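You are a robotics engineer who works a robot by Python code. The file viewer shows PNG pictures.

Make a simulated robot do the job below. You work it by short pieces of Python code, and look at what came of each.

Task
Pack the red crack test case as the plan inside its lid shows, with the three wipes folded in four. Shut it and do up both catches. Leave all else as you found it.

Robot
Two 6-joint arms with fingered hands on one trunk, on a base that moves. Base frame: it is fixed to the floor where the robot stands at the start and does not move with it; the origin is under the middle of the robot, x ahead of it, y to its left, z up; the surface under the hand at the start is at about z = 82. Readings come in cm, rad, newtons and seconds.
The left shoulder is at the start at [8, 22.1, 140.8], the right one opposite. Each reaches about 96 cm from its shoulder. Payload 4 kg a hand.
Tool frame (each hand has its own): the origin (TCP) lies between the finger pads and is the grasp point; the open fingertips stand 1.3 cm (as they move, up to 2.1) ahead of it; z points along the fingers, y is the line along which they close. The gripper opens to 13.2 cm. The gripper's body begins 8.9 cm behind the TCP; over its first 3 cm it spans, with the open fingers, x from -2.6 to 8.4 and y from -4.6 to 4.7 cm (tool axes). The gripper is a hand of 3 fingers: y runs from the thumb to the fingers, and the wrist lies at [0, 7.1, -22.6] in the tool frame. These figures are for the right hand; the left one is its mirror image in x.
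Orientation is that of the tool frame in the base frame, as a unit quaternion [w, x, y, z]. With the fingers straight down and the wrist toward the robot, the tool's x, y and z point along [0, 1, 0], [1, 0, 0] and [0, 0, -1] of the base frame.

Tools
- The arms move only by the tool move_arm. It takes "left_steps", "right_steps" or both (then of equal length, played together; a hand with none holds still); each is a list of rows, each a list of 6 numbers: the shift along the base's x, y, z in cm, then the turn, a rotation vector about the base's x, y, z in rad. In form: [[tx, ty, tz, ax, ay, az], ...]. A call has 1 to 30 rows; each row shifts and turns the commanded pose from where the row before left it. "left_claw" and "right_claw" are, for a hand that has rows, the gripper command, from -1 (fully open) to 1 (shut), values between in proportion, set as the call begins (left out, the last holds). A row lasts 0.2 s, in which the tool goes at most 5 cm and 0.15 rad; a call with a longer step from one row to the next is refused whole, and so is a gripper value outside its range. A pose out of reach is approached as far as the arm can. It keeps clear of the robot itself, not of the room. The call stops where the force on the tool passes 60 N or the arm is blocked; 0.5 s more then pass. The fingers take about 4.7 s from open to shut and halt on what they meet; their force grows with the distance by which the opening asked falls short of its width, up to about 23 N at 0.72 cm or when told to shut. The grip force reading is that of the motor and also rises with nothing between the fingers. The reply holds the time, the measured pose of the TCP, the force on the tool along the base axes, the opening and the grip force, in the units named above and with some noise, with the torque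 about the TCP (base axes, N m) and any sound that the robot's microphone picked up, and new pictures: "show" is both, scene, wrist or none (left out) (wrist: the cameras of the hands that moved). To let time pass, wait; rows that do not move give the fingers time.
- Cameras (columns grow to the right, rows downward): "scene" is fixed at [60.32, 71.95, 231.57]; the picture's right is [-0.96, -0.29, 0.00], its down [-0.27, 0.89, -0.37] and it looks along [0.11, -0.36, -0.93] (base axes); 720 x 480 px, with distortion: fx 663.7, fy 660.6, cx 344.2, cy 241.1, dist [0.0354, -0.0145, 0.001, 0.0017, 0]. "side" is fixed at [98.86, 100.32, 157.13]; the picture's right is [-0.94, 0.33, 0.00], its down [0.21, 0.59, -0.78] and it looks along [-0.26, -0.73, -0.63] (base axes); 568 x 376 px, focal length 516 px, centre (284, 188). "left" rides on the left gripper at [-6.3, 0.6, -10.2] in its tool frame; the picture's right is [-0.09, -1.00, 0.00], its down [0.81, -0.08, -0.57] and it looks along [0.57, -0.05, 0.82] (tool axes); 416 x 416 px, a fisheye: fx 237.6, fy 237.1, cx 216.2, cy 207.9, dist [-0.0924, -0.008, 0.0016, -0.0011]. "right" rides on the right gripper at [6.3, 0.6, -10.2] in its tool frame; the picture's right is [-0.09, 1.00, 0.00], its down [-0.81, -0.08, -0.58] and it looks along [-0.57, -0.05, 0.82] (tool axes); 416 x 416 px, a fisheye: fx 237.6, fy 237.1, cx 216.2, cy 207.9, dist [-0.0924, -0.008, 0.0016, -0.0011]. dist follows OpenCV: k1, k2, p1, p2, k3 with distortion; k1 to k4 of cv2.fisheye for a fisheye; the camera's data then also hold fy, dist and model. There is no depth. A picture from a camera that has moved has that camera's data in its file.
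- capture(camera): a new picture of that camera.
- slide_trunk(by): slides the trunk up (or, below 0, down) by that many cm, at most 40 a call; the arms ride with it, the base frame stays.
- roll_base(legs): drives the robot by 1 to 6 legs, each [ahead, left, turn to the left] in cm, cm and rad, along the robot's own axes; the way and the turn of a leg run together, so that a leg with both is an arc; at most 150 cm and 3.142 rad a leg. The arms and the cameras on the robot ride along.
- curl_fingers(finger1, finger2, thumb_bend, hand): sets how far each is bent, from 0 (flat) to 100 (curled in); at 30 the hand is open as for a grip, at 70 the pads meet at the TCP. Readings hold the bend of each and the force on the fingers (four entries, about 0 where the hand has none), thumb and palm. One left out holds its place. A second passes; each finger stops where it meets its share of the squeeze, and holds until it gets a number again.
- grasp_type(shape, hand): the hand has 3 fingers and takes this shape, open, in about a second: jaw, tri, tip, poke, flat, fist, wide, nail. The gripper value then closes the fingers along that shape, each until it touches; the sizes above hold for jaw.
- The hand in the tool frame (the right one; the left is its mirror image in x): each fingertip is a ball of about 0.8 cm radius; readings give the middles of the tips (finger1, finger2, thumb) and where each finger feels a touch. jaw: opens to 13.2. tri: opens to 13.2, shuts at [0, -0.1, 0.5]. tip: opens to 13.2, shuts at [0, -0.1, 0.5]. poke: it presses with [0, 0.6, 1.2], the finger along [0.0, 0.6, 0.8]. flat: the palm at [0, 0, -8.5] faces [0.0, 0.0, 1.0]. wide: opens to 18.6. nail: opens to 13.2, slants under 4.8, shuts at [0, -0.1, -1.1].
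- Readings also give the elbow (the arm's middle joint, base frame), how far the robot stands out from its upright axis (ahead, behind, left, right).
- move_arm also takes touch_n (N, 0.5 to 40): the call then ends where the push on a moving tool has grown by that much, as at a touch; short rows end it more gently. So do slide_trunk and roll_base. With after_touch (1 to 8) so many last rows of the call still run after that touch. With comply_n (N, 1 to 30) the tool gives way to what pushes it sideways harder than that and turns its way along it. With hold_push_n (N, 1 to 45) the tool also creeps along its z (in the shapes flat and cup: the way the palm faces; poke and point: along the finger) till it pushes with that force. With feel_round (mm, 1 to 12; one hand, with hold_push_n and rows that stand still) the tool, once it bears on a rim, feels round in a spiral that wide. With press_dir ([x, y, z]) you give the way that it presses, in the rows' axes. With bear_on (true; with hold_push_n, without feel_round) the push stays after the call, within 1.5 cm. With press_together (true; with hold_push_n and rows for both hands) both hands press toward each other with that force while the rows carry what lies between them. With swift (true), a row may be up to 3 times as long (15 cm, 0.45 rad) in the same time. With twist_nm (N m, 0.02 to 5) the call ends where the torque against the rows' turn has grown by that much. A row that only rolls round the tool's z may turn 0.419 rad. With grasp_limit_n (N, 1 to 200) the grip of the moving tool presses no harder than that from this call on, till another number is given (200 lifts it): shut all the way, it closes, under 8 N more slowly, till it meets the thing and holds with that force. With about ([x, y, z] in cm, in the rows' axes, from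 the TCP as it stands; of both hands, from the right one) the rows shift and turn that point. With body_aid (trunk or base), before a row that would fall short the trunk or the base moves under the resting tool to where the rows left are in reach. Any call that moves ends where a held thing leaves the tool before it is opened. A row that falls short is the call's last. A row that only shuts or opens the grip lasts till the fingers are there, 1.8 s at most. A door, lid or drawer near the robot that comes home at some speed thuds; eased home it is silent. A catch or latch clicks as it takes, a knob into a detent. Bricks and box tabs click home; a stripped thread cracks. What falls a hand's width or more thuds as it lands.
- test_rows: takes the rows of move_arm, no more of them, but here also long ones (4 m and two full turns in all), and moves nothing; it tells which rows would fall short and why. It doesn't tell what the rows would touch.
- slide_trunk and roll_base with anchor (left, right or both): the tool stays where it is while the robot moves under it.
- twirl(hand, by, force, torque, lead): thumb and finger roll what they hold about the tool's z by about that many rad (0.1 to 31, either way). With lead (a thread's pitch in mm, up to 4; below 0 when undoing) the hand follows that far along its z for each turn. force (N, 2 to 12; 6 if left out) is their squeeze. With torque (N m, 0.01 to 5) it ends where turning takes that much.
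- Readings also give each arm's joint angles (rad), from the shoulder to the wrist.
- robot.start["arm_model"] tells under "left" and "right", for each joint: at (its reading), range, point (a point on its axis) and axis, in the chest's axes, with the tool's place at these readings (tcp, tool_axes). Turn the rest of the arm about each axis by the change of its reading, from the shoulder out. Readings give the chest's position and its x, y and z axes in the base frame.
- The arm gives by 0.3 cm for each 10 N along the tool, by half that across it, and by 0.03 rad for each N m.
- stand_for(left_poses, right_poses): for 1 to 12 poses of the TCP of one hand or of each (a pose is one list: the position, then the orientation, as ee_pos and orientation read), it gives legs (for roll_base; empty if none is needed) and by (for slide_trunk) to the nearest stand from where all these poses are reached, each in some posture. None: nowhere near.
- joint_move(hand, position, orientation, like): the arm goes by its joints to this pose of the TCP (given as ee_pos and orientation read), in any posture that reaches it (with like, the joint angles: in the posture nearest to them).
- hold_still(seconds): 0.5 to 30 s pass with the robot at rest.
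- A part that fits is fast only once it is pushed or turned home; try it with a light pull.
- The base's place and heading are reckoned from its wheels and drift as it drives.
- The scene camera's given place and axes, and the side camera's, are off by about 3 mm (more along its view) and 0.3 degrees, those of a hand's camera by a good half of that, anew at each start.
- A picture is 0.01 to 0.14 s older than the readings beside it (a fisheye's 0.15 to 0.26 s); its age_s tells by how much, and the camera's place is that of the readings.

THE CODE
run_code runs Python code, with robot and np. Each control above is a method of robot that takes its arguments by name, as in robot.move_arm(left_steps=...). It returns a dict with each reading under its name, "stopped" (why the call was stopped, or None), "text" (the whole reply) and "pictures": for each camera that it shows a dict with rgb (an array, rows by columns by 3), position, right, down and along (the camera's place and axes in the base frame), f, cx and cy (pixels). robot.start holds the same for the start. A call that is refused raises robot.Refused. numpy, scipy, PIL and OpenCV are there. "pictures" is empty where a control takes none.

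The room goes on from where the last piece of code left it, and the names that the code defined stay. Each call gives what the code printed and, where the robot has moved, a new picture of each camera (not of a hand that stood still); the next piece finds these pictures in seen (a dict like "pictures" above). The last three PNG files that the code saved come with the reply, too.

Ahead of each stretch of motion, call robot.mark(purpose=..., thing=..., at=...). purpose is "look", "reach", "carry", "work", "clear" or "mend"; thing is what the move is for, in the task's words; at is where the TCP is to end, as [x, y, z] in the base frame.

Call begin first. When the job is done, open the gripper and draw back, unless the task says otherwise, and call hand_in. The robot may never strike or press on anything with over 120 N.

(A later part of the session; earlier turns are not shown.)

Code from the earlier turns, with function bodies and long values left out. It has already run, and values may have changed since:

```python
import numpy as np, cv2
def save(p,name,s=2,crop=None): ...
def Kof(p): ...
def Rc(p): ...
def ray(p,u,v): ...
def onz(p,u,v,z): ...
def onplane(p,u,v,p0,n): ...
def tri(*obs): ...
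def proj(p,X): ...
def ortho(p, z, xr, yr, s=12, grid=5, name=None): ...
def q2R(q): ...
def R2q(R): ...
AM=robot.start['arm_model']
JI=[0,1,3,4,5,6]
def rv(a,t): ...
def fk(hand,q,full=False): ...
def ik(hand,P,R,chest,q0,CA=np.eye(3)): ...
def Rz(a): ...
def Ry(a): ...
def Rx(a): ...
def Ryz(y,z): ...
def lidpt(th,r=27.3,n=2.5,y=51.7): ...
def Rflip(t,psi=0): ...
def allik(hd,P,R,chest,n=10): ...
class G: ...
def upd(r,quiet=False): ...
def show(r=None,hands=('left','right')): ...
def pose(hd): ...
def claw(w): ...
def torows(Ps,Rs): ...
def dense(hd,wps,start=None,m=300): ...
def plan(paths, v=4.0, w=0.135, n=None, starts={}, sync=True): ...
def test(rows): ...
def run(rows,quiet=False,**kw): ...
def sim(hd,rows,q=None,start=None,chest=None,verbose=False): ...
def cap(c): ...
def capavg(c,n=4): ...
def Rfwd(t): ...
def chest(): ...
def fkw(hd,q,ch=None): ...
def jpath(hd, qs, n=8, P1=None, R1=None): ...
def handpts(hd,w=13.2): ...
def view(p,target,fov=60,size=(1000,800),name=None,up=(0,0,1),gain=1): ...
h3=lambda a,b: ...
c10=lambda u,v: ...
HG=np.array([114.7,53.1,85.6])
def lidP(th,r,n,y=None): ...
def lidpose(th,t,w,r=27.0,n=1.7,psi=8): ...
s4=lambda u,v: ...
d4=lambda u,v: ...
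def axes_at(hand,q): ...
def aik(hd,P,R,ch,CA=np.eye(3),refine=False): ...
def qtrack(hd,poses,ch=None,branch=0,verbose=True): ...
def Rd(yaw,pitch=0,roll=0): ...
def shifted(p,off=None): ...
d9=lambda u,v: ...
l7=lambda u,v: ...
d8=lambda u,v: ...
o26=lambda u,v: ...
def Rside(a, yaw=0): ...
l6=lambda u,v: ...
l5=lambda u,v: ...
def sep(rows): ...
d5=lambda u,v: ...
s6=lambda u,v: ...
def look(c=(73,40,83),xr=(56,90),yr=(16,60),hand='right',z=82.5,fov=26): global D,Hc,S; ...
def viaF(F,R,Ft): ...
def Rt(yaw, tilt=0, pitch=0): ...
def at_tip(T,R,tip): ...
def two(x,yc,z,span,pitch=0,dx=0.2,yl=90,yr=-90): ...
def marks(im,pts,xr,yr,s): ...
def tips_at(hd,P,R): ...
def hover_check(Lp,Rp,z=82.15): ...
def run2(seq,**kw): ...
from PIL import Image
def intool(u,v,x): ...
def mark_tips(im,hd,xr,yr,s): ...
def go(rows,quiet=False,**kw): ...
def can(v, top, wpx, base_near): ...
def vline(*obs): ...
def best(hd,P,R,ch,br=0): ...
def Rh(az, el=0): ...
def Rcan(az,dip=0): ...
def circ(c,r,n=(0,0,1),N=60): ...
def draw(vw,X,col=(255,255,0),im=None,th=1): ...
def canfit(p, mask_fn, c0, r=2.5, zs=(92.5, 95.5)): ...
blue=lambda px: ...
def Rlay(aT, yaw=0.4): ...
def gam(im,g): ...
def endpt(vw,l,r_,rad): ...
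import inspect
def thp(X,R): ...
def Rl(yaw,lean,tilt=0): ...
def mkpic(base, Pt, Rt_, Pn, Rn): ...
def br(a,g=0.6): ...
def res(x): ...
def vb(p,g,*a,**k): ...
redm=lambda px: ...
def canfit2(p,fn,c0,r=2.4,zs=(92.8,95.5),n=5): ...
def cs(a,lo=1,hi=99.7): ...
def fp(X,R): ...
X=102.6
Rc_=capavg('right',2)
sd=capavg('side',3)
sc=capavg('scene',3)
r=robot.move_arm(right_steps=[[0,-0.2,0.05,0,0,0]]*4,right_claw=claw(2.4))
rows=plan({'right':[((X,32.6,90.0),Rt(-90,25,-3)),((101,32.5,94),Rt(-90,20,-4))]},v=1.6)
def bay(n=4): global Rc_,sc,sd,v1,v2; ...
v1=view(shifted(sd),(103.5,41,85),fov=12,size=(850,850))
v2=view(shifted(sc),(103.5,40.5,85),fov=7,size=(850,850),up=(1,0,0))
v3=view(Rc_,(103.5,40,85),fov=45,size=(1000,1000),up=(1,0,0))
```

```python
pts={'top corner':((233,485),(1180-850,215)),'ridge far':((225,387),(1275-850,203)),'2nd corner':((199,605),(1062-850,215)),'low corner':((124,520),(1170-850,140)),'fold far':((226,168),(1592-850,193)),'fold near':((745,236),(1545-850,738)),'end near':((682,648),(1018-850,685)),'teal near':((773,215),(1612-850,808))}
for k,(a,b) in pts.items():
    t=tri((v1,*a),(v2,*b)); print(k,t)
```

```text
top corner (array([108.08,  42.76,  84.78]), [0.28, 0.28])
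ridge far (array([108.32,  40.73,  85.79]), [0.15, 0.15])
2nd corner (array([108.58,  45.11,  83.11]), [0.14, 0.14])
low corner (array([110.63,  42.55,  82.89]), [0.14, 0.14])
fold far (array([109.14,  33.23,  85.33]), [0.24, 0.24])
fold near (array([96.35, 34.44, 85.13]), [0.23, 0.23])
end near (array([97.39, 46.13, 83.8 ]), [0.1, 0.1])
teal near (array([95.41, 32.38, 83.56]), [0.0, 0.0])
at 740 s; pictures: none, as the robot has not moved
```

```python
import linecache, dis
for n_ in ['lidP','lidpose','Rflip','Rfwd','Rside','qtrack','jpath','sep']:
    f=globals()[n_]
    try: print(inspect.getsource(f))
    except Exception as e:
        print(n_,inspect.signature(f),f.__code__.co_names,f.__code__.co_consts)
print(HG)
for t in (35,65): print(t,Rflip(t,8).round(2))
for th_,t in ((0,35),(50,50),(101,65)):
    print(th_,lidpose(th_,t,1.4,27.15,1.75,8))
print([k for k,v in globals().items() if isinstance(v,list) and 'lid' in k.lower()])
```

```text
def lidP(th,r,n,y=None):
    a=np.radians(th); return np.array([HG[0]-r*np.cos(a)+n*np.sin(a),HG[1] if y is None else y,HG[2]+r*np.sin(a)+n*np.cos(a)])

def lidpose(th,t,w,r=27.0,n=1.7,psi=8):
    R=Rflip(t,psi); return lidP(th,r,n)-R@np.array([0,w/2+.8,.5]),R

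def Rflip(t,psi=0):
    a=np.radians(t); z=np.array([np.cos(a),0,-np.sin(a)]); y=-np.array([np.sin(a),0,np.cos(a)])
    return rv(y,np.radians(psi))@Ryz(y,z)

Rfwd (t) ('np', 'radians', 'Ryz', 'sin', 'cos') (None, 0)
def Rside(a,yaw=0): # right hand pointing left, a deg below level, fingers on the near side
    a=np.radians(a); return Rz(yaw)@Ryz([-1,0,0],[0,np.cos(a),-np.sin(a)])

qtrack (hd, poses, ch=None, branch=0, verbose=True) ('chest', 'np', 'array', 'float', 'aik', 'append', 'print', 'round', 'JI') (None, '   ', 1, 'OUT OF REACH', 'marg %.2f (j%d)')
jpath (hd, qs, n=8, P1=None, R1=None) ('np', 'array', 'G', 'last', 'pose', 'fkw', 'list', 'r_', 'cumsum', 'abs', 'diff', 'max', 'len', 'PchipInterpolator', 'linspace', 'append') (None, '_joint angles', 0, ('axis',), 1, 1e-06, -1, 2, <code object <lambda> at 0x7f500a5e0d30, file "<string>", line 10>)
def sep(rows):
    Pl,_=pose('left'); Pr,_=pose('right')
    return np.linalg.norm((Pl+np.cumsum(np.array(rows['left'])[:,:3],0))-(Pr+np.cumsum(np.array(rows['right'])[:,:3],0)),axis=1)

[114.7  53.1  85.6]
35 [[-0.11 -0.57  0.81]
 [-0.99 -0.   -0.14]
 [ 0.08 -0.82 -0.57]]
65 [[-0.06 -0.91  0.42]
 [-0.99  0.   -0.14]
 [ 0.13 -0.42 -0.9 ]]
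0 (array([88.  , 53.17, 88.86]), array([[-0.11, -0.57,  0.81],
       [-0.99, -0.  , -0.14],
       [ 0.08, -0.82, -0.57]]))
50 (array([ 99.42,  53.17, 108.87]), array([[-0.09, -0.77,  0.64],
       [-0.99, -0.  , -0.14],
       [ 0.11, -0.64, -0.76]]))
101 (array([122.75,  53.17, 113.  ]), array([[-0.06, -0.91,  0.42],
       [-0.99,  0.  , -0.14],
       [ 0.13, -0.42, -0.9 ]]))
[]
at 740 s; pictures: none, as the robot has not moved
```

```python
P,R=pose('right')
# thumb and finger outline in the tool's y-z plane, from the hand's own camera
def tool_ortho(p,P,R,x0,yr=(-9,9),zr=(-9,3),s=50):
    Y,Zz=np.meshgrid(np.linspace(*yr,int((yr[1]-yr[0])*s)),np.linspace(zr[1],zr[0],int((zr[1]-zr[0])*s)))
    X=P+np.stack([np.full_like(Y,x0),Y,Zz],-1).reshape(-1,3)@R.T
    uv=proj(p,X).astype(np.float32).reshape(*Y.shape,2); im=cv2.remap(br(p['rgb'],0.7),uv[...,0],uv[...,1],cv2.INTER_CUBIC)
    for y in range(yr[0],yr[1]+1): cv2.line(im,(int((y-yr[0])*s),0),(int((y-yr[0])*s),im.shape[0]),(255,255,0),1); cv2.putText(im,str(y),(int((y-yr[0])*s)+2,12),0,0.4,(255,255,0))
    for z in range(zr[0],zr[1]+1): cv2.line(im,(0,int((zr[1]-z)*s)),(im.shape[1],int((zr[1]-z)*s)),(255,255,0),1); cv2.putText(im,str(z),(2,int((zr[1]-z)*s)-2),0,0.4,(255,255,0))
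    return im
Image.fromarray(np.hstack([tool_ortho(Rc_,P,R,0.0,(-9,1)),tool_ortho(Rc_,P,R,1.2,(0,9))])).save('a.png')
scs=shifted(sc); sds=shifted(sd)
v2=vb(scs,0.7,(120,53,108),fov=24,size=(1000,800),up=(1,0,0)); im=v2['rgb'].copy()
for th_,col in ((101,(255,255,0)),):
    draw(v2,[lidP(th_,r_,n_,y_) for r_,n_,y_ in ((26.05,2.5,48.1),(28.1,2.5,48.1),(28.1,2.5,58.1),(26.05,2.5,58.1))],col,im)
    draw(v2,[lidP(th_,r_,n_,y_) for r_,n_,y_ in ((26.05,0,29.9),(26.05,3.4,29.9),(26.05,3.4,76.3),(26.05,0,76.3),(26.05,0,29.9),(0,0,29.9))],(0,255,255),im)
Image.fromarray(im).save('b.png')
Lc=capavg('left',3); vb(Lc,0.7,(120,70,95),fov=70,size=(800,800),name='c.png');
```

```text
at 740 s; pictures: a.png, b.png, c.png
```

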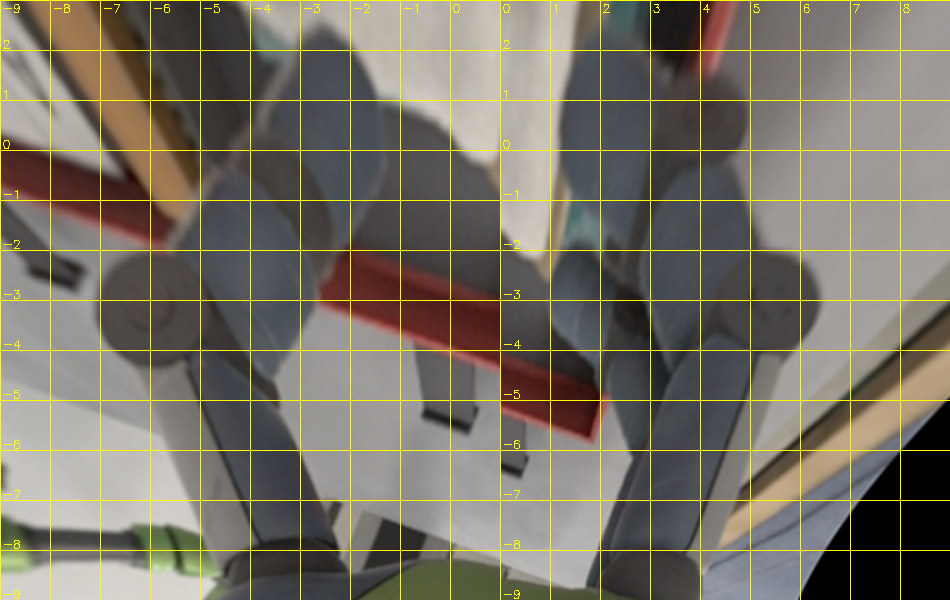

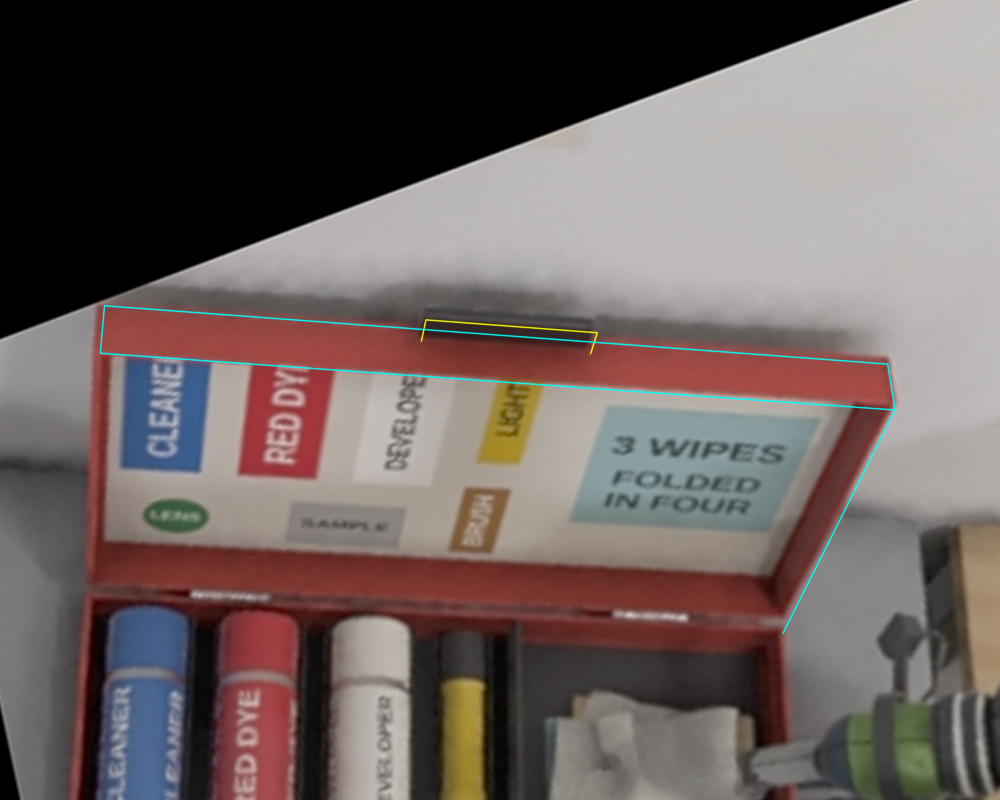

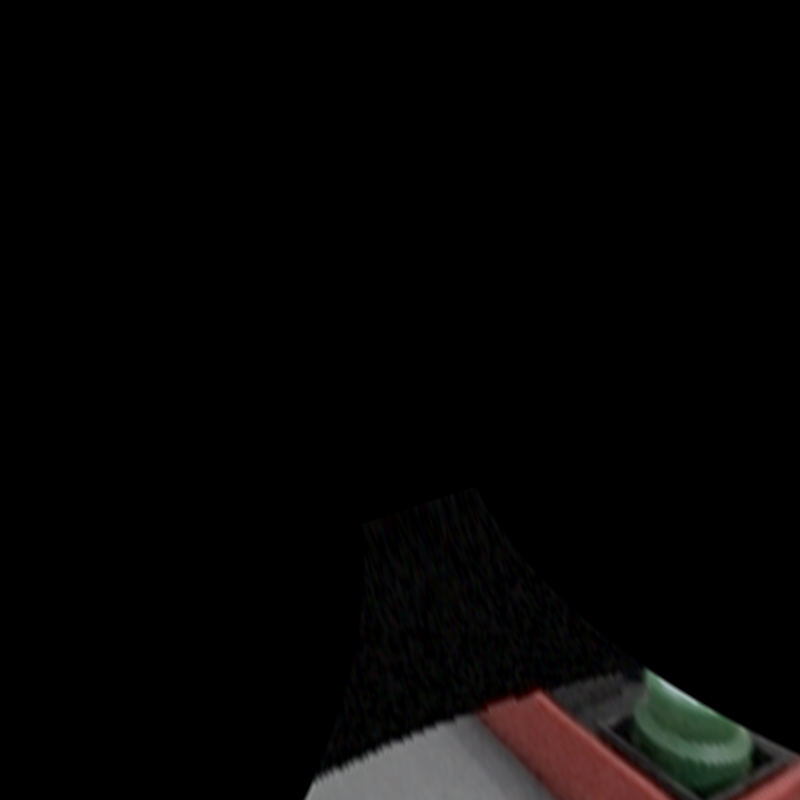

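```python
for chz in (134.74,140.8):
    ch=[32.95,57.76,chz]; print('chest',chz)
    for th_,t in ((101,60),(90,65),(80,65),(60,58),(40,50),(20,42),(0,35)):
        Pp,Rp=lidpose(th_,t,1.45,27.0,1.5,8)
        print(th_,Pp.round(1),'b0',best('right',Pp,Rp,ch,0),'| b1',best('right',Pp,Rp,ch,1))
print(G.last['right_joint angles'])
o=onz(v2,5,468,82); o2=onz(v2,900,520,82); print(o,o2)
```

```text
chest 134.74
101 [122.4  53.2 113. ] b0  0.28(j6) j0 -0.31 j1 1.06 j3 0.87 j5 -0.82 | b1  0.28(j4) j0 -0.31 j1 1.06 j3 0.87 j5 0.82
90 [117.4  53.2 113.7] b0  0.16(j6) j0 -0.33 j1 0.97 j3 1.13 j5 -1.05 | b1  0.19(j4) j0 -0.33 j1 0.97 j3 1.13 j5 1.05
80 [112.7  53.2 113.5] b0  0.12(j6) j0 -0.35 j1 0.85 j3 1.38 j5 -1.17 | b1  0.18(j4) j0 -0.35 j1 0.85 j3 1.38 j5 1.17
60 [103.5  53.2 111. ] b0  0.14(j6) j0 -0.43 j1 0.55 j3 1.80 j5 -1.19 | b1  0.28(j4) j0 -0.43 j1 0.55 j3 1.80 j5 1.19
40 [ 95.8  53.2 105.5] b0  0.31(j6) j0 -0.53 j1 0.23 j3 2.02 j5 -1.04 | b1  0.46(j4) j0 -0.53 j1 0.23 j3 2.02 j5 1.04
20 [90.5 53.2 97.7] b0  0.55(j3) j0 -0.62 j1 -0.04 j3 2.02 j5 -0.84 | b1  0.55(j3) j0 -0.62 j1 -0.04 j3 2.02 j5 0.84
0 [88.2 53.2 88.6] b0  0.78(j3) j0 -0.68 j1 -0.15 j3 1.78 j5 -0.79 | b1  0.78(j3) j0 -0.68 j1 -0.15 j3 1.78 j5 0.79
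chest 140.8
101 [122.4  53.2 113. ] b0  0.38(j6) j0 -0.31 j1 1.01 j3 0.80 j5 -0.72 | b1  0.35(j4) j0 -0.31 j1 1.01 j3 0.80 j5 0.72
90 [117.4  53.2 113.7] b0  0.23(j6) j0 -0.33 j1 0.90 j3 1.09 j5 -0.95 | b1  0.22(j4) j0 -0.33 j1 0.90 j3 1.09 j5 0.95
80 [112.7  53.2 113.5] b0  0.18(j6) j0 -0.35 j1 0.76 j3 1.34 j5 -1.07 | b1  0.21(j4) j0 -0.35 j1 0.76 j3 1.34 j5 1.07
60 [103.5  53.2 111. ] b0  0.23(j6) j0 -0.43 j1 0.46 j3 1.75 j5 -1.07 | b1  0.31(j4) j0 -0.43 j1 0.46 j3 1.75 j5 1.07
40 [ 95.8  53.2 105.5] b0  0.46(j6) j0 -0.53 j1 0.15 j3 1.93 j5 -0.92 | b1  0.55(j4) j0 -0.53 j1 0.15 j3 1.93 j5 0.92
20 [90.5 53.2 97.7] b0  0.69(j3) j0 -0.62 j1 -0.07 j3 1.87 j5 -0.77 | b1  0.69(j3) j0 -0.62 j1 -0.07 j3 1.87 j5 0.77
0 [88.2 53.2 88.6] b0  0.98(j3) j0 -0.68 j1 -0.13 j3 1.58 j5 -0.81 | b1  0.98(j3) j0 -0.68 j1 -0.13 j3 1.58 j5 0.81
[0.295, 0.7, 0.0, 1.11, -2.049, 1.902, -1.567]
[124.75  82.71  82.  ] [125.16  19.63  82.  ]
at 740 s; pictures: none, as the robot has not moved
```

```python
Pp,Rp=lidpose(101,60,1.45,27.6,-3.0,8)
rows=plan({'right':[((102,37,101),Rt(-112,12,-10)),((108,46,111),Rt(-152,2,-22)),(Pp,Rp)]},v=3.0)
robot.mark(purpose='reach',thing='lid of the case',at=list(Pp.round(1)))
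go(rows,right_claw=claw(1.45))
Rc_=capavg('right',5); P,R=pose('right'); print(Rc_['position'],G.last['right_fingertips'])
v3=vb(Rc_,0.7,lidP(101,27,2),fov=70,size=(1300,1000)); im=v3['rgb'].copy()
for n_ in (2.5,3.1): draw(v3,[lidP(101,r_,n_,y_) for r_,y_ in ((26.05,48.1),(28.1,48.1),(28.1,58.1),(26.05,58.1))],(255,255,0),im)
draw(v3,[lidP(101,26.05,2.5,y_) for y_ in (48.1,58.1)],(255,255,0),im)
for n_ in (0,3.4): draw(v3,[lidP(101,26.05,n_,y_) for y_ in (44,53,62,76.3)],(0,255,255),im)
Image.fromarray(im).save('a.png')
```

```text
TEST 16 rows: right hand would fall short: row 11, 12, 13, 14, 15, 16 (row 11: joint 4 at its end (1 is at the shoulder); short by 1.2 cm and 0.07 rad; another posture of the arm reaches the last pose; with body_aid the robot looks for a place from which the rows are in reach)
right fingertips at the last pose, as now bent (base frame): [[116.5, 51.9, 113.2], [116.7, 54.2, 112.9], [120.1, 53.0, 115.2]]
NOT RUN
[106.54  28.54 103.95] [[1.27, 1.87, 0.54], [-1.24, 2.07, 0.51], [0.02, -2.14, 0.37]]
at 740 s; pictures: scene, side, a.png
```

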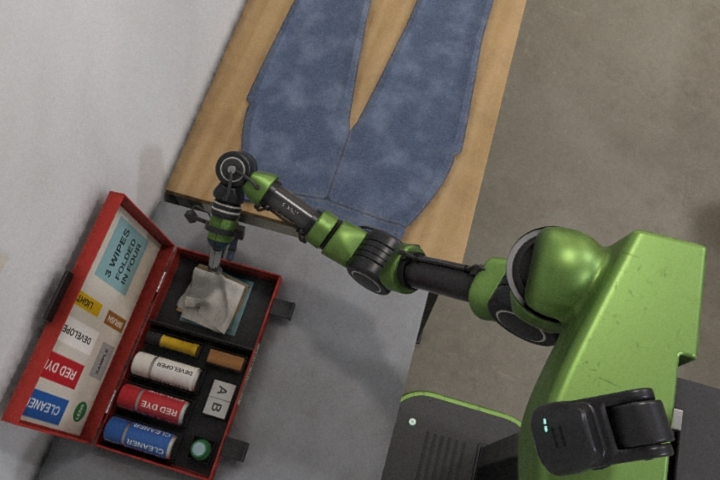

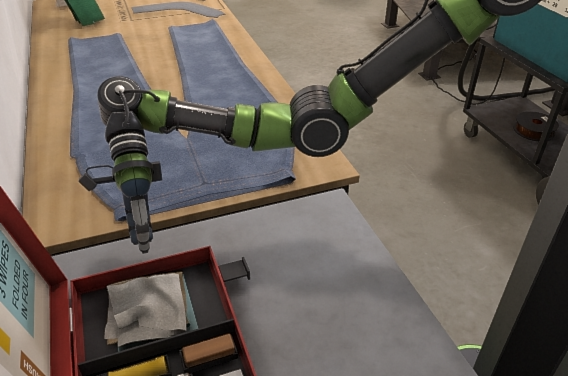

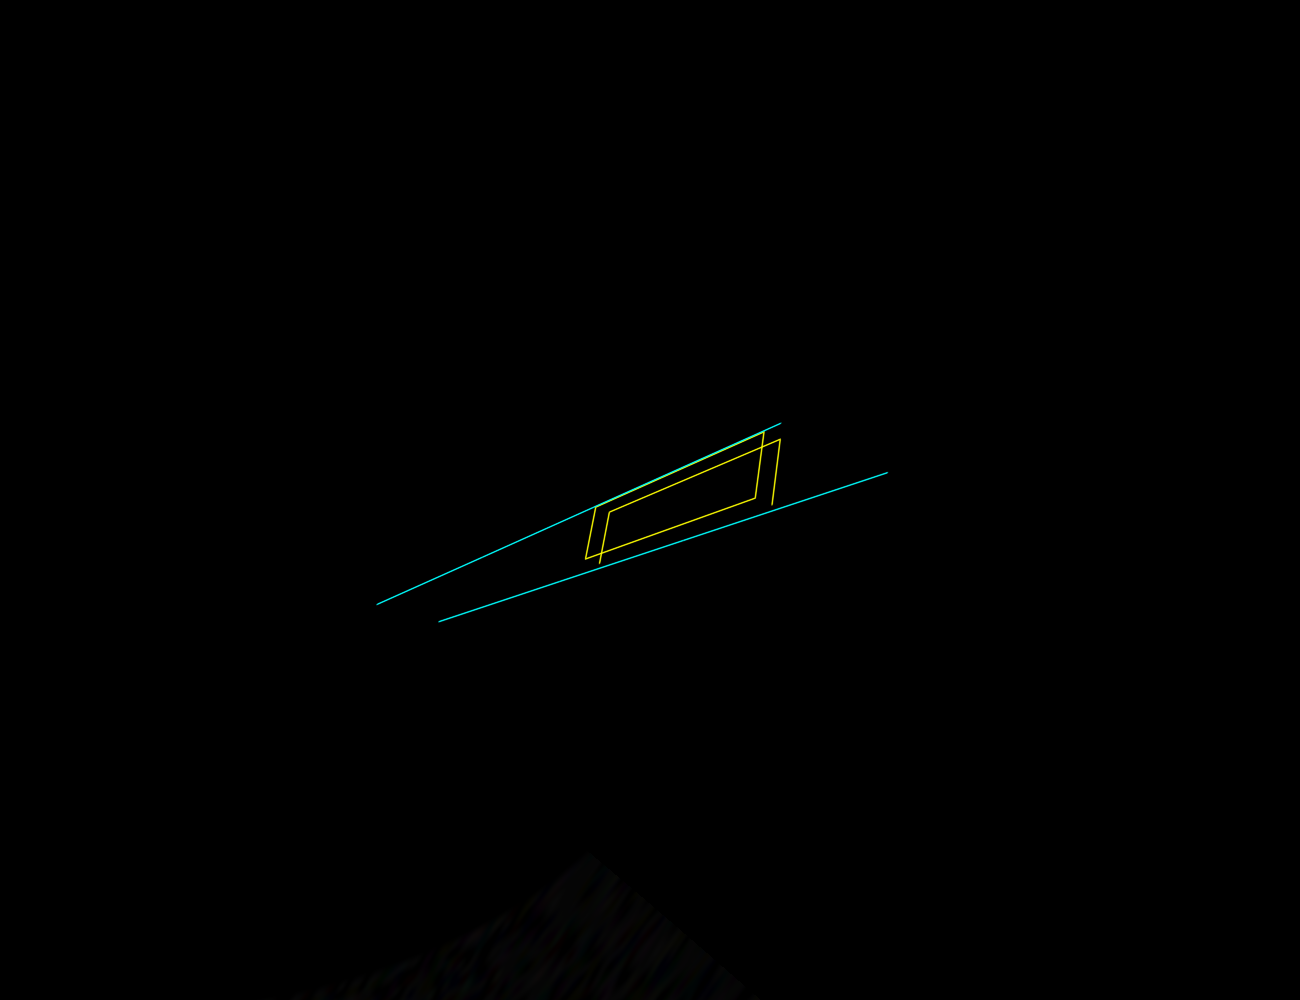

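```python
ch=chest()[0]
def qs_(hd,P_,R_,ch=ch): 
    s=aik(hd,np.array(P_,float),R_,np.array(ch,float)); return [(np.round(q,2),round(m,2),JI[j]) for q,m,j in s] if s else 'OUT'
print('now',G.last['right_joint angles'])
print('lid pre',qs_('right',Pp,Rp))
print('lid end',qs_('right',*lidpose(0,35,1.45,27.15,1.75,8)))
for y in (37.1,68.7):
  for psi in (-8,0,8,15):
    for t,X_ in ((45,(84.8,y,83.2)),(45,(87.8,y,88.5))):
        Rf=Rflip(t,psi); Pf=np.array(X_)-Rf@[0,2.3,0.5]; print(y,psi,X_,qs_('right',Pf,Rf)[0])
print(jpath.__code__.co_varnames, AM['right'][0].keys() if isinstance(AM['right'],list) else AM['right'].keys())
```

```text
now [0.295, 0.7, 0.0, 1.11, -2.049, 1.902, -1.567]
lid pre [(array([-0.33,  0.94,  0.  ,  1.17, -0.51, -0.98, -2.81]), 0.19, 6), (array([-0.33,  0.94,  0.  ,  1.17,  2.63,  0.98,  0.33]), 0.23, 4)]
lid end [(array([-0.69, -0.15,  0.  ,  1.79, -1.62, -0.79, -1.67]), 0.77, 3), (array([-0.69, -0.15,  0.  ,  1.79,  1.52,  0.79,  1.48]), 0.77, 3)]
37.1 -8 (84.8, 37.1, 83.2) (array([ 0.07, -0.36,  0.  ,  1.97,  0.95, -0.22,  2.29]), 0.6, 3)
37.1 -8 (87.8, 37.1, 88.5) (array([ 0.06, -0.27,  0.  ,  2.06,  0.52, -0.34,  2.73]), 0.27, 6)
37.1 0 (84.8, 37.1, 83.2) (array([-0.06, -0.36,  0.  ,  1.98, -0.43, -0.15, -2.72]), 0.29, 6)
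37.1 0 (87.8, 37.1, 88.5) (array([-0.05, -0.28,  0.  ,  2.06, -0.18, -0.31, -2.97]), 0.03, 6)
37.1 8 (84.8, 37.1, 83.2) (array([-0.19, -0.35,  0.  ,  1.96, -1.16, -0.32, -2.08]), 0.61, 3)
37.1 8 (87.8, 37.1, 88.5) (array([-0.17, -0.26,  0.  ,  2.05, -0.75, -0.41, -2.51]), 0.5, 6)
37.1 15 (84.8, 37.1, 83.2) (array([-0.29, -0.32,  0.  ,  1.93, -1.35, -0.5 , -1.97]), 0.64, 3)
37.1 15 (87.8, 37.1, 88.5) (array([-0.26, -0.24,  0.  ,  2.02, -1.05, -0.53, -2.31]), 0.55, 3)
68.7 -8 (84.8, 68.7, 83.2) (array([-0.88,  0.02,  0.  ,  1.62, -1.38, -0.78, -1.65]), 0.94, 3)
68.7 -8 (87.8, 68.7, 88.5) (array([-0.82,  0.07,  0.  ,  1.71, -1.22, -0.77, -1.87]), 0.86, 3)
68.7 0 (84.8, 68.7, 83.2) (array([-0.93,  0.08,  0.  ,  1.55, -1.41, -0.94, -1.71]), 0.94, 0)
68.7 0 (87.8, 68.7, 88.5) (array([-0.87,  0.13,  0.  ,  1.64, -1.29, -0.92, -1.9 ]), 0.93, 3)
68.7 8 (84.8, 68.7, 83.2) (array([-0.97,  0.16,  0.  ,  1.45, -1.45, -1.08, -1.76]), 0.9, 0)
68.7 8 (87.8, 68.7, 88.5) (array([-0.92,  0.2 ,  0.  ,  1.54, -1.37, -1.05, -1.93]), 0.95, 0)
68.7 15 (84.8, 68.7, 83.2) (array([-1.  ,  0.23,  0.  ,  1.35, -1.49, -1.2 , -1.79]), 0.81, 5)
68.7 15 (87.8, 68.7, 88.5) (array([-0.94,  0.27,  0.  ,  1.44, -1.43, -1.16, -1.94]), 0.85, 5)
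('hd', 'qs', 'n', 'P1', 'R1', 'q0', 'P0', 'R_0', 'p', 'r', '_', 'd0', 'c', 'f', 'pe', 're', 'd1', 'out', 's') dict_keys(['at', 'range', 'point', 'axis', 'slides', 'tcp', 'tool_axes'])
at 740 s; pictures: none, as the robot has not moved
```

```python
q1=np.array(aik('right',Pp,Rp,ch)[0][0]); q0=np.array(G.last['right_joint angles'])
qa=np.array([0.18,0.50,0,1.62,-1.80,1.35,-1.80]); qb=np.array([-0.05,0.30,0,1.90,-1.35,0.35,-2.15]); qc=np.array([-0.25,0.52,0,1.72,-0.85,-0.55,-2.55])
ps=jpath('right',[qa,qb,qc,q1],n=6,P1=Pp,R1=Rp); print(len(ps))
hull=np.array([[0,0,1.5],[0,-5.5,-4.5],[0,5.5,-4.5],[8.7,0.6,-11],[0,-4.7,-11],[-3,0,-11]])
for P_,R_ in ps[::1]:
    Hh=np.array(P_)+hull@R_.T
    gap=(HG[0]+(np.minimum(Hh[:,2],112)-HG[2])*np.tan(np.radians(11))-Hh[:,0]).min()
    print(np.round(P_,1),R_[:,2].round(2),'gap to lid plane %.1f'%gap,'low %.1f'%Hh[:,2].min())
rows=plan({'right':ps},v=3.6,w=0.14); test(rows);
```

```text
6
[108.   41.6 109. ] [ 0.72  0.43 -0.55] gap to lid plane 10.0 low 108.2
[107.7  45.4 119.7] [ 0.92  0.36 -0.12] gap to lid plane 10.7 low 116.6
[106.8  43.8 124.7] [0.99 0.13 0.06] gap to lid plane 11.6 low 119.6
[109.7  41.5 123.6] [ 0.99 -0.12 -0.09] gap to lid plane 8.6 low 118.7
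[113.4  44.4 118.9] [ 0.87 -0.19 -0.46] gap to lid plane 5.1 low 116.1
[118.1  53.2 114.5] [ 0.5  -0.14 -0.86] gap to lid plane -0.8 low 113.2
TEST 25 rows: right hand would fall short: row 17, 18, 19, 20, 21, 22, 23, 24, 25 (row 17: the arm can't take that pose from this posture; short by 1.1 cm and 0.122 rad; another posture of the arm reaches the last pose; with body_aid the robot looks for a place from which the rows are in reach)
right fingertips at the last pose, as now bent (base frame): [[116.5, 51.8, 113.2], [116.7, 54.2, 112.9], [120.1, 53.0, 115.2]]
at 740 s; pictures: scene, side
```

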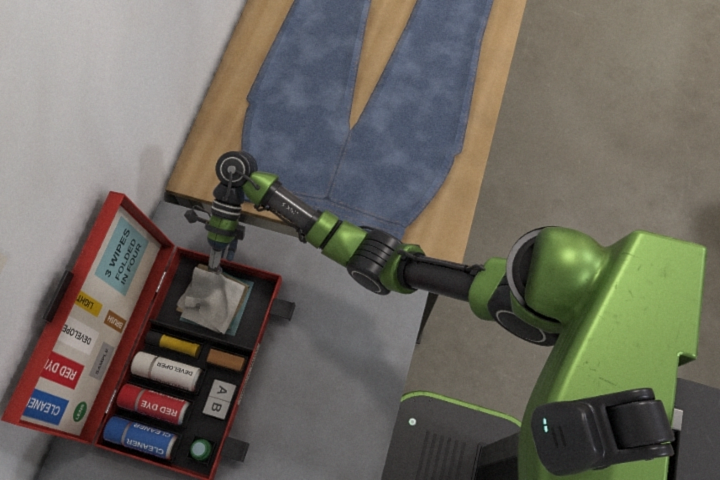

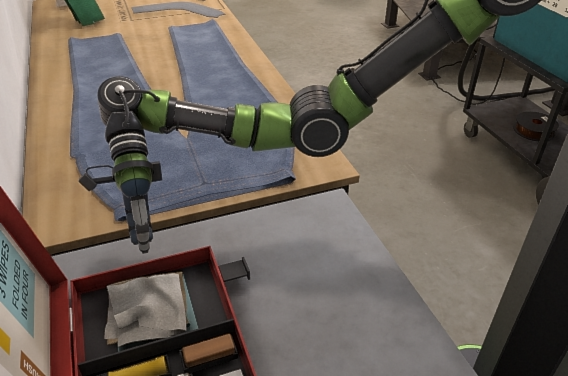

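```python
qa=np.array([0.20,0.42,0,1.50,-1.70,1.25,-1.85]); qb=np.array([-0.05,0.22,0,1.72,-1.20,0.25,-2.25]); qb2=np.array([-0.14,0.26,0,1.72,-1.05,-0.2,-2.38]); qc=np.array([-0.27,0.52,0,1.60,-0.78,-0.62,-2.6])
ps=jpath('right',[qa,qb,qb2,qc,q1],n=28,P1=Pp,R1=Rp)
for P_,R_ in ps[::3]:
    Hh=np.array(P_)+hull@R_.T
    gap=(HG[0]+(np.minimum(Hh[:,2],112)-HG[2])*np.tan(np.radians(11))-Hh[:,0]).min()
    print(np.round(P_,1),R_[:,2].round(2),'gap %.1f'%gap,'low %.1f'%Hh[:,2].min())
rows=plan({'right':ps},v=3.6,w=0.14); test(rows);
```

```text
[102.6  34.5  94.6] [ 0.21  0.38 -0.9 ] gap 9.8 low 93.2
[106.3  39.2  98.7] [ 0.55  0.46 -0.7 ] gap 9.9 low 97.7
[108.4  41.8 104.2] [ 0.78  0.44 -0.45] gap 8.6 low 102.7
[109.   43.1 108.5] [ 0.9   0.35 -0.25] gap 8.8 low 105.4
[108.8  42.9 110.4] [ 0.97  0.2  -0.16] gap 9.3 low 106.4
[109.1  41.4 109.6] [ 0.98  0.03 -0.21] gap 8.7 low 105.6
[109.7  39.3 108.3] [ 0.94 -0.14 -0.32] gap 7.9 low 104.7
[111.4  41.6 109. ] [ 0.86 -0.21 -0.47] gap 6.4 low 106.3
[115.   47.5 112.5] [ 0.74 -0.17 -0.65] gap 3.6 low 111.3
[118.1  53.2 114.5] [ 0.5  -0.14 -0.86] gap -0.8 low 113.2
TEST 28 rows: every row is in reach
right fingertips at the last pose, as now bent (base frame): [[116.6, 51.8, 113.2], [116.7, 54.2, 112.9], [120.1, 53.0, 115.2]]
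at 740 s; pictures: scene, side
```

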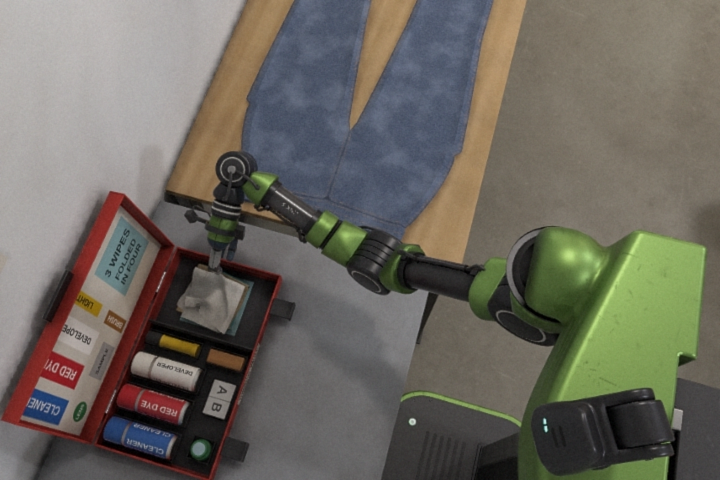

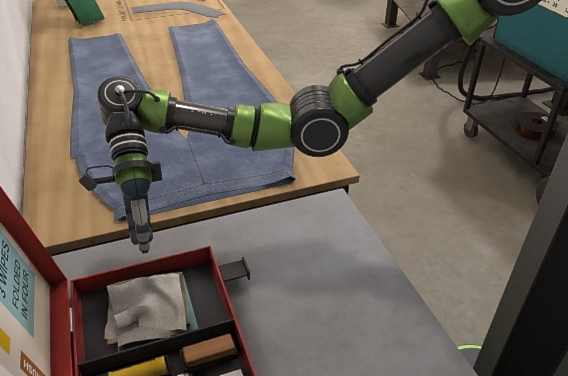

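```python
robot.mark(purpose='reach',thing='lid of the case',at=list(Pp.round(1)))
go(rows,right_claw=claw(1.45))
Rc_=capavg('right',5); P,R=pose('right'); print(Rc_['position'],G.last['right_fingertips'])
def lidview(th_,name='a.png',fov=70):
    v3=vb(Rc_,0.7,lidP(th_,27,1),fov=fov,size=(1300,1000),up=-R[:,2]); im=v3['rgb'].copy()
    for n_ in (2.5,3.1): draw(v3,[lidP(th_,r_,n_,y_) for r_,y_ in ((26.05,48.1),(28.1,48.1),(28.1,58.1),(26.05,58.1))],(255,255,0),im)
    draw(v3,[lidP(th_,26.05,2.5,y_) for y_ in (48.1,58.1)],(255,255,0),im)
    for n_ in (0,3.4): draw(v3,[lidP(th_,26.05,n_,y_) for y_ in (44,53,62,76.3)],(0,255,255),im)
    Image.fromarray(im).save(name); return v3
v3=lidview(101)
```

```text
TEST 28 rows: every row is in reach
right fingertips at the last pose, as now bent (base frame): [[116.6, 51.8, 113.2], [116.7, 54.2, 112.9], [120.1, 53.0, 115.2]]
t 747.4 stopped None base [32.88, 57.61, 0.006] chest [32.98, 57.88, 134.74]
  left [77.02, 89.03, 89.08] y [-0.23  0.97 -0.07] z [ 0.27 -0.   -0.96] F [1.2, 0.4, -1.9] w 2.32 gf 0.1 ff [0.1, 0.0, 0.0, 0.0, 0.0, 0.0] q [ 0.51 -0.08  0.    2.16  0.87 -1.91  1.58]
  right [118.16, 53.06, 114.45] y [-0.87  0.   -0.5 ] z [ 0.49 -0.14 -0.86] F [0.0, 0.8, 0.6] w 1.46 gf 0.1 ff [0.0, 0.1, 0.0, 0.0, 0.0, 0.1] q [-0.32  0.93  0.    1.21 -0.5  -1.   -2.82]
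[112.19  48.32 123.79] [[1.22, 1.46, 0.43], [-1.2, 1.59, 0.62], [-0.05, -1.59, 0.43]]
at 747 s; pictures: scene, right, side, a.png
```

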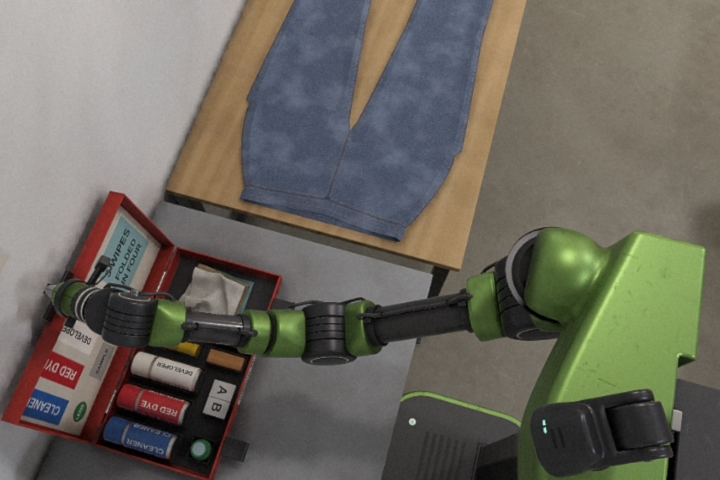

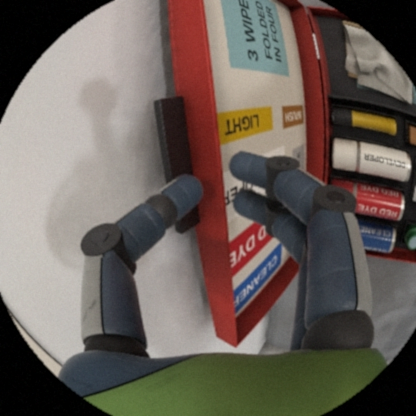

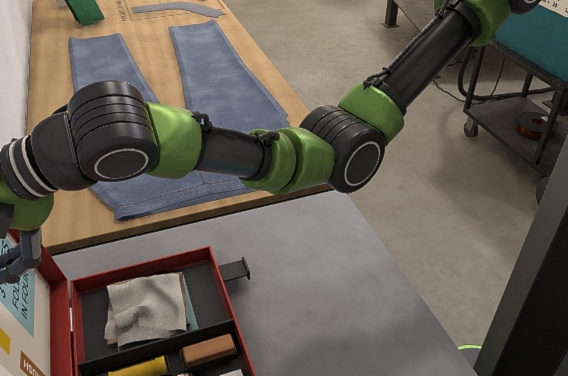

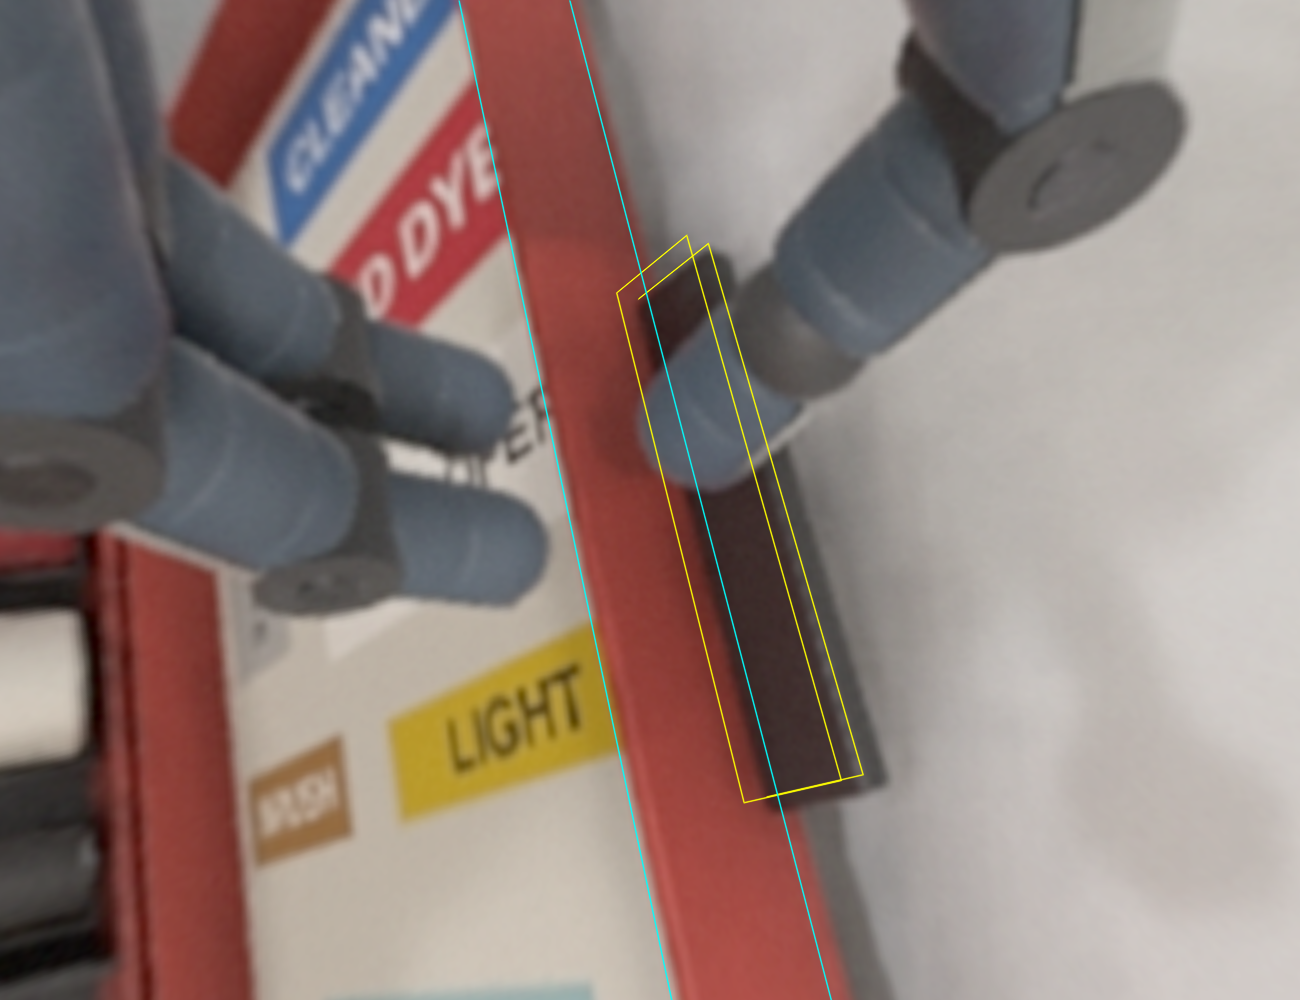

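```python
rows=plan({'right':[lidpose(101,60,1.45,27.65,-0.5,8),lidpose(101,60,1.45,27.55,1.45,8)]},v=1.0)
robot.mark(purpose='reach',thing='lid of the case',at=list(lidpose(101,60,1.45,27.1,1.45,8)[0].round(1)))
go(rows,touch_n=3)
er=lidP(101,1,0)-lidP(101,0,0)
if G.last['stopped'] is None:
    r=robot.move_arm(right_steps=[[*(-er*0.15),0,0,0]]*6,touch_n=3); upd(r)
def rn(X,th_):
    a=np.radians(th_); d=np.array(X)-HG; return np.round([-d[0]*np.cos(a)+d[2]*np.sin(a), d[0]*np.sin(a)+d[2]*np.cos(a)],2)
Rc_=capavg('right',4); P,R=pose('right'); print([rn(P+R@np.array(c),101) for c in G.last['right_fingertips']])
v3=lidview(101)
```

```text
TEST 6 rows: every row is in reach
right fingertips at the last pose, as now bent (base frame): [[121.3, 52.0, 112.5], [121.4, 54.3, 112.1], [124.0, 53.2, 114.0]]
t 749.7 stopped None base [32.88, 57.61, 0.006] chest [33.01, 57.89, 134.74]
  left [77.02, 89.03, 89.08] y [-0.23  0.97 -0.07] z [ 0.27 -0.   -0.96] F [0.8, 0.9, -2.0] w 2.32 gf 0.1 ff [0.0, 0.0, 0.0, 0.0, 0.1, 0.0] q [ 0.51 -0.08  0.    2.16  0.87 -1.91  1.58]
  right [122.44, 53.21, 113.61] y [-0.87  0.   -0.5 ] z [ 0.49 -0.14 -0.86] F [-0.2, -0.4, -0.2] w 1.46 gf 0.2 ff [0.0, 0.0, 0.0, 0.0, 0.0, 0.1] q [-0.31  1.05  0.    0.93 -0.54 -0.86 -2.74]
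t 751.6 stopped stopped in row 6 (right hand): the force on the tool changed by as much as was asked; the commanded pose now lies on the row's line, as far along as the tool got base [32.88, 57.61, 0.006] chest [32.96, 57.9, 134.74]
  left [77.01, 89.04, 89.08] y [-0.23  0.97 -0.07] z [ 0.27 -0.   -0.96] F [1.1, 1.3, -2.1] w 2.32 gf 0.0 ff [0.0, 0.1, 0.0, 0.1, 0.0, 0.0] q [ 0.51 -0.08  0.    2.16  0.87 -1.91  1.58]
  right [122.35, 53.22, 113.13] y [-0.87  0.   -0.5 ] z [ 0.49 -0.14 -0.86] F [1.0, 0.4, 3.2] w 1.44 gf 0.2 ff [0.1, 2.5, 0.0, 0.0, 0.0, 0.0] q [-0.3   1.04  0.    0.93 -0.54 -0.85 -2.74]
  > right_touch: [-, [-1.65, 1.91, 1.04], -]
[array([27.33,  1.32]), array([27.12,  1.63]), array([29.38,  3.77])]
at 752 s; pictures: scene, right, side, a.png
```

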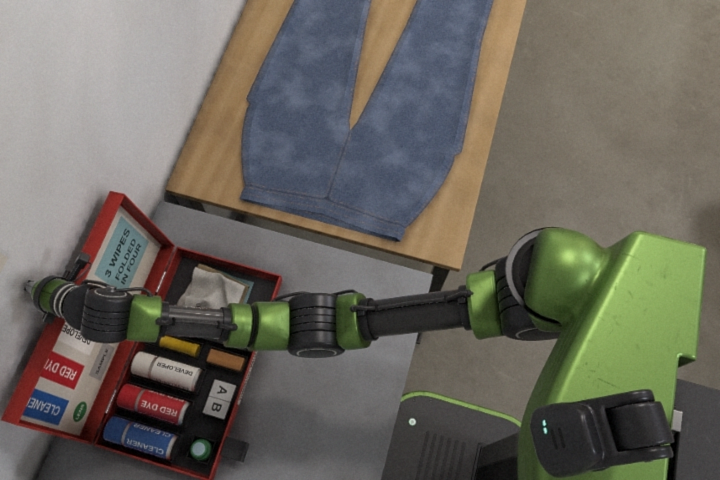

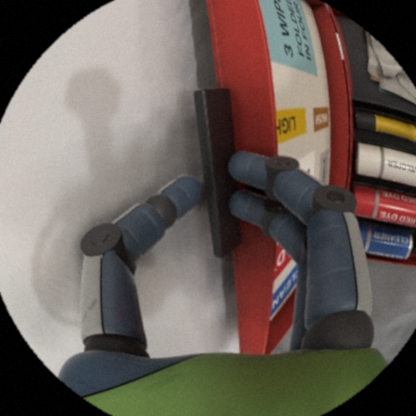

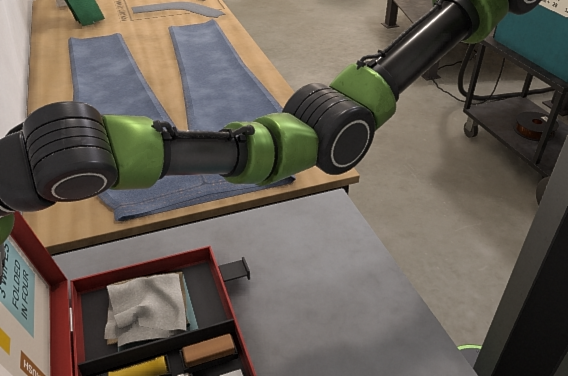

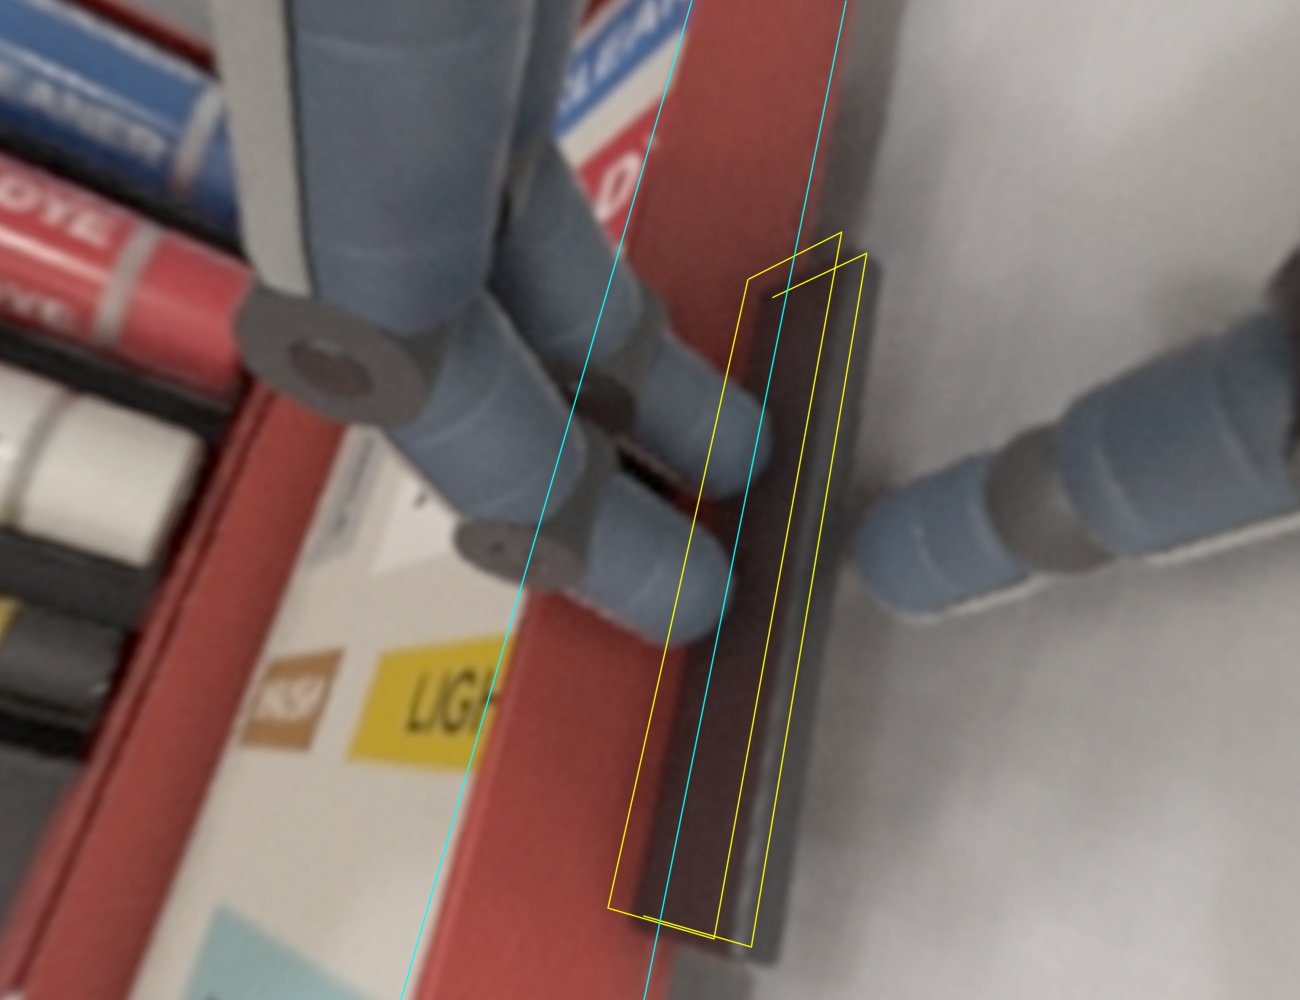

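```python
w_=1.45
print(lidpose(101.7,60,w_,27.1,1.13,8)[0],P)
seq=[lidpose(a_,t_,w_,27.1,1.13,8) for a_,t_ in ((98,61.5),(94,63.5),(90,66))]
rows=plan({'right':seq},v=0.8)
robot.mark(purpose='work',thing='lid of the case',at=list(seq[-1][0].round(1)))
go(rows,hold_push_n=3.5,press_dir=[-0.1,0,-0.995])
Rc_=capavg('right',3); P,R=pose('right'); print([rn(P+R@np.array(c),90) for c in G.last['right_fingertips']])
v3=lidview(90)
```

```text
[122.38  53.17 113.1 ] [122.35  53.22 113.13]
TEST 8 rows: every row is in reach
right fingertips at the last pose, as now bent (base frame): [[115.7, 51.9, 112.7], [116.0, 54.3, 112.5], [118.7, 53.1, 114.0]]
t 753.8 stopped None base [32.88, 57.61, 0.006] chest [32.98, 57.89, 134.74]
  left [77.02, 89.03, 89.08] y [-0.23  0.97 -0.07] z [ 0.27 -0.   -0.96] F [1.5, 0.8, -2.1] w 2.32 gf 0.1 ff [0.0, 0.0, 0.0, 0.0, 0.1, 0.0] q [ 0.51 -0.08  0.    2.16  0.87 -1.91  1.58]
  right [116.94, 53.14, 113.21] y [-0.91  0.   -0.41] z [ 0.4  -0.14 -0.9 ] F [1.0, -0.1, 0.5] w 1.47 gf 0.1 ff [0.0, 0.0, 0.1, 0.0, 0.0, 0.0] q [-0.32  0.95  0.    1.18 -0.46 -1.09 -2.86]
[array([26.78,  1.01]), array([26.44,  1.24]), array([28.03,  3.95])]
at 754 s; pictures: scene, right, side, a.png
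```

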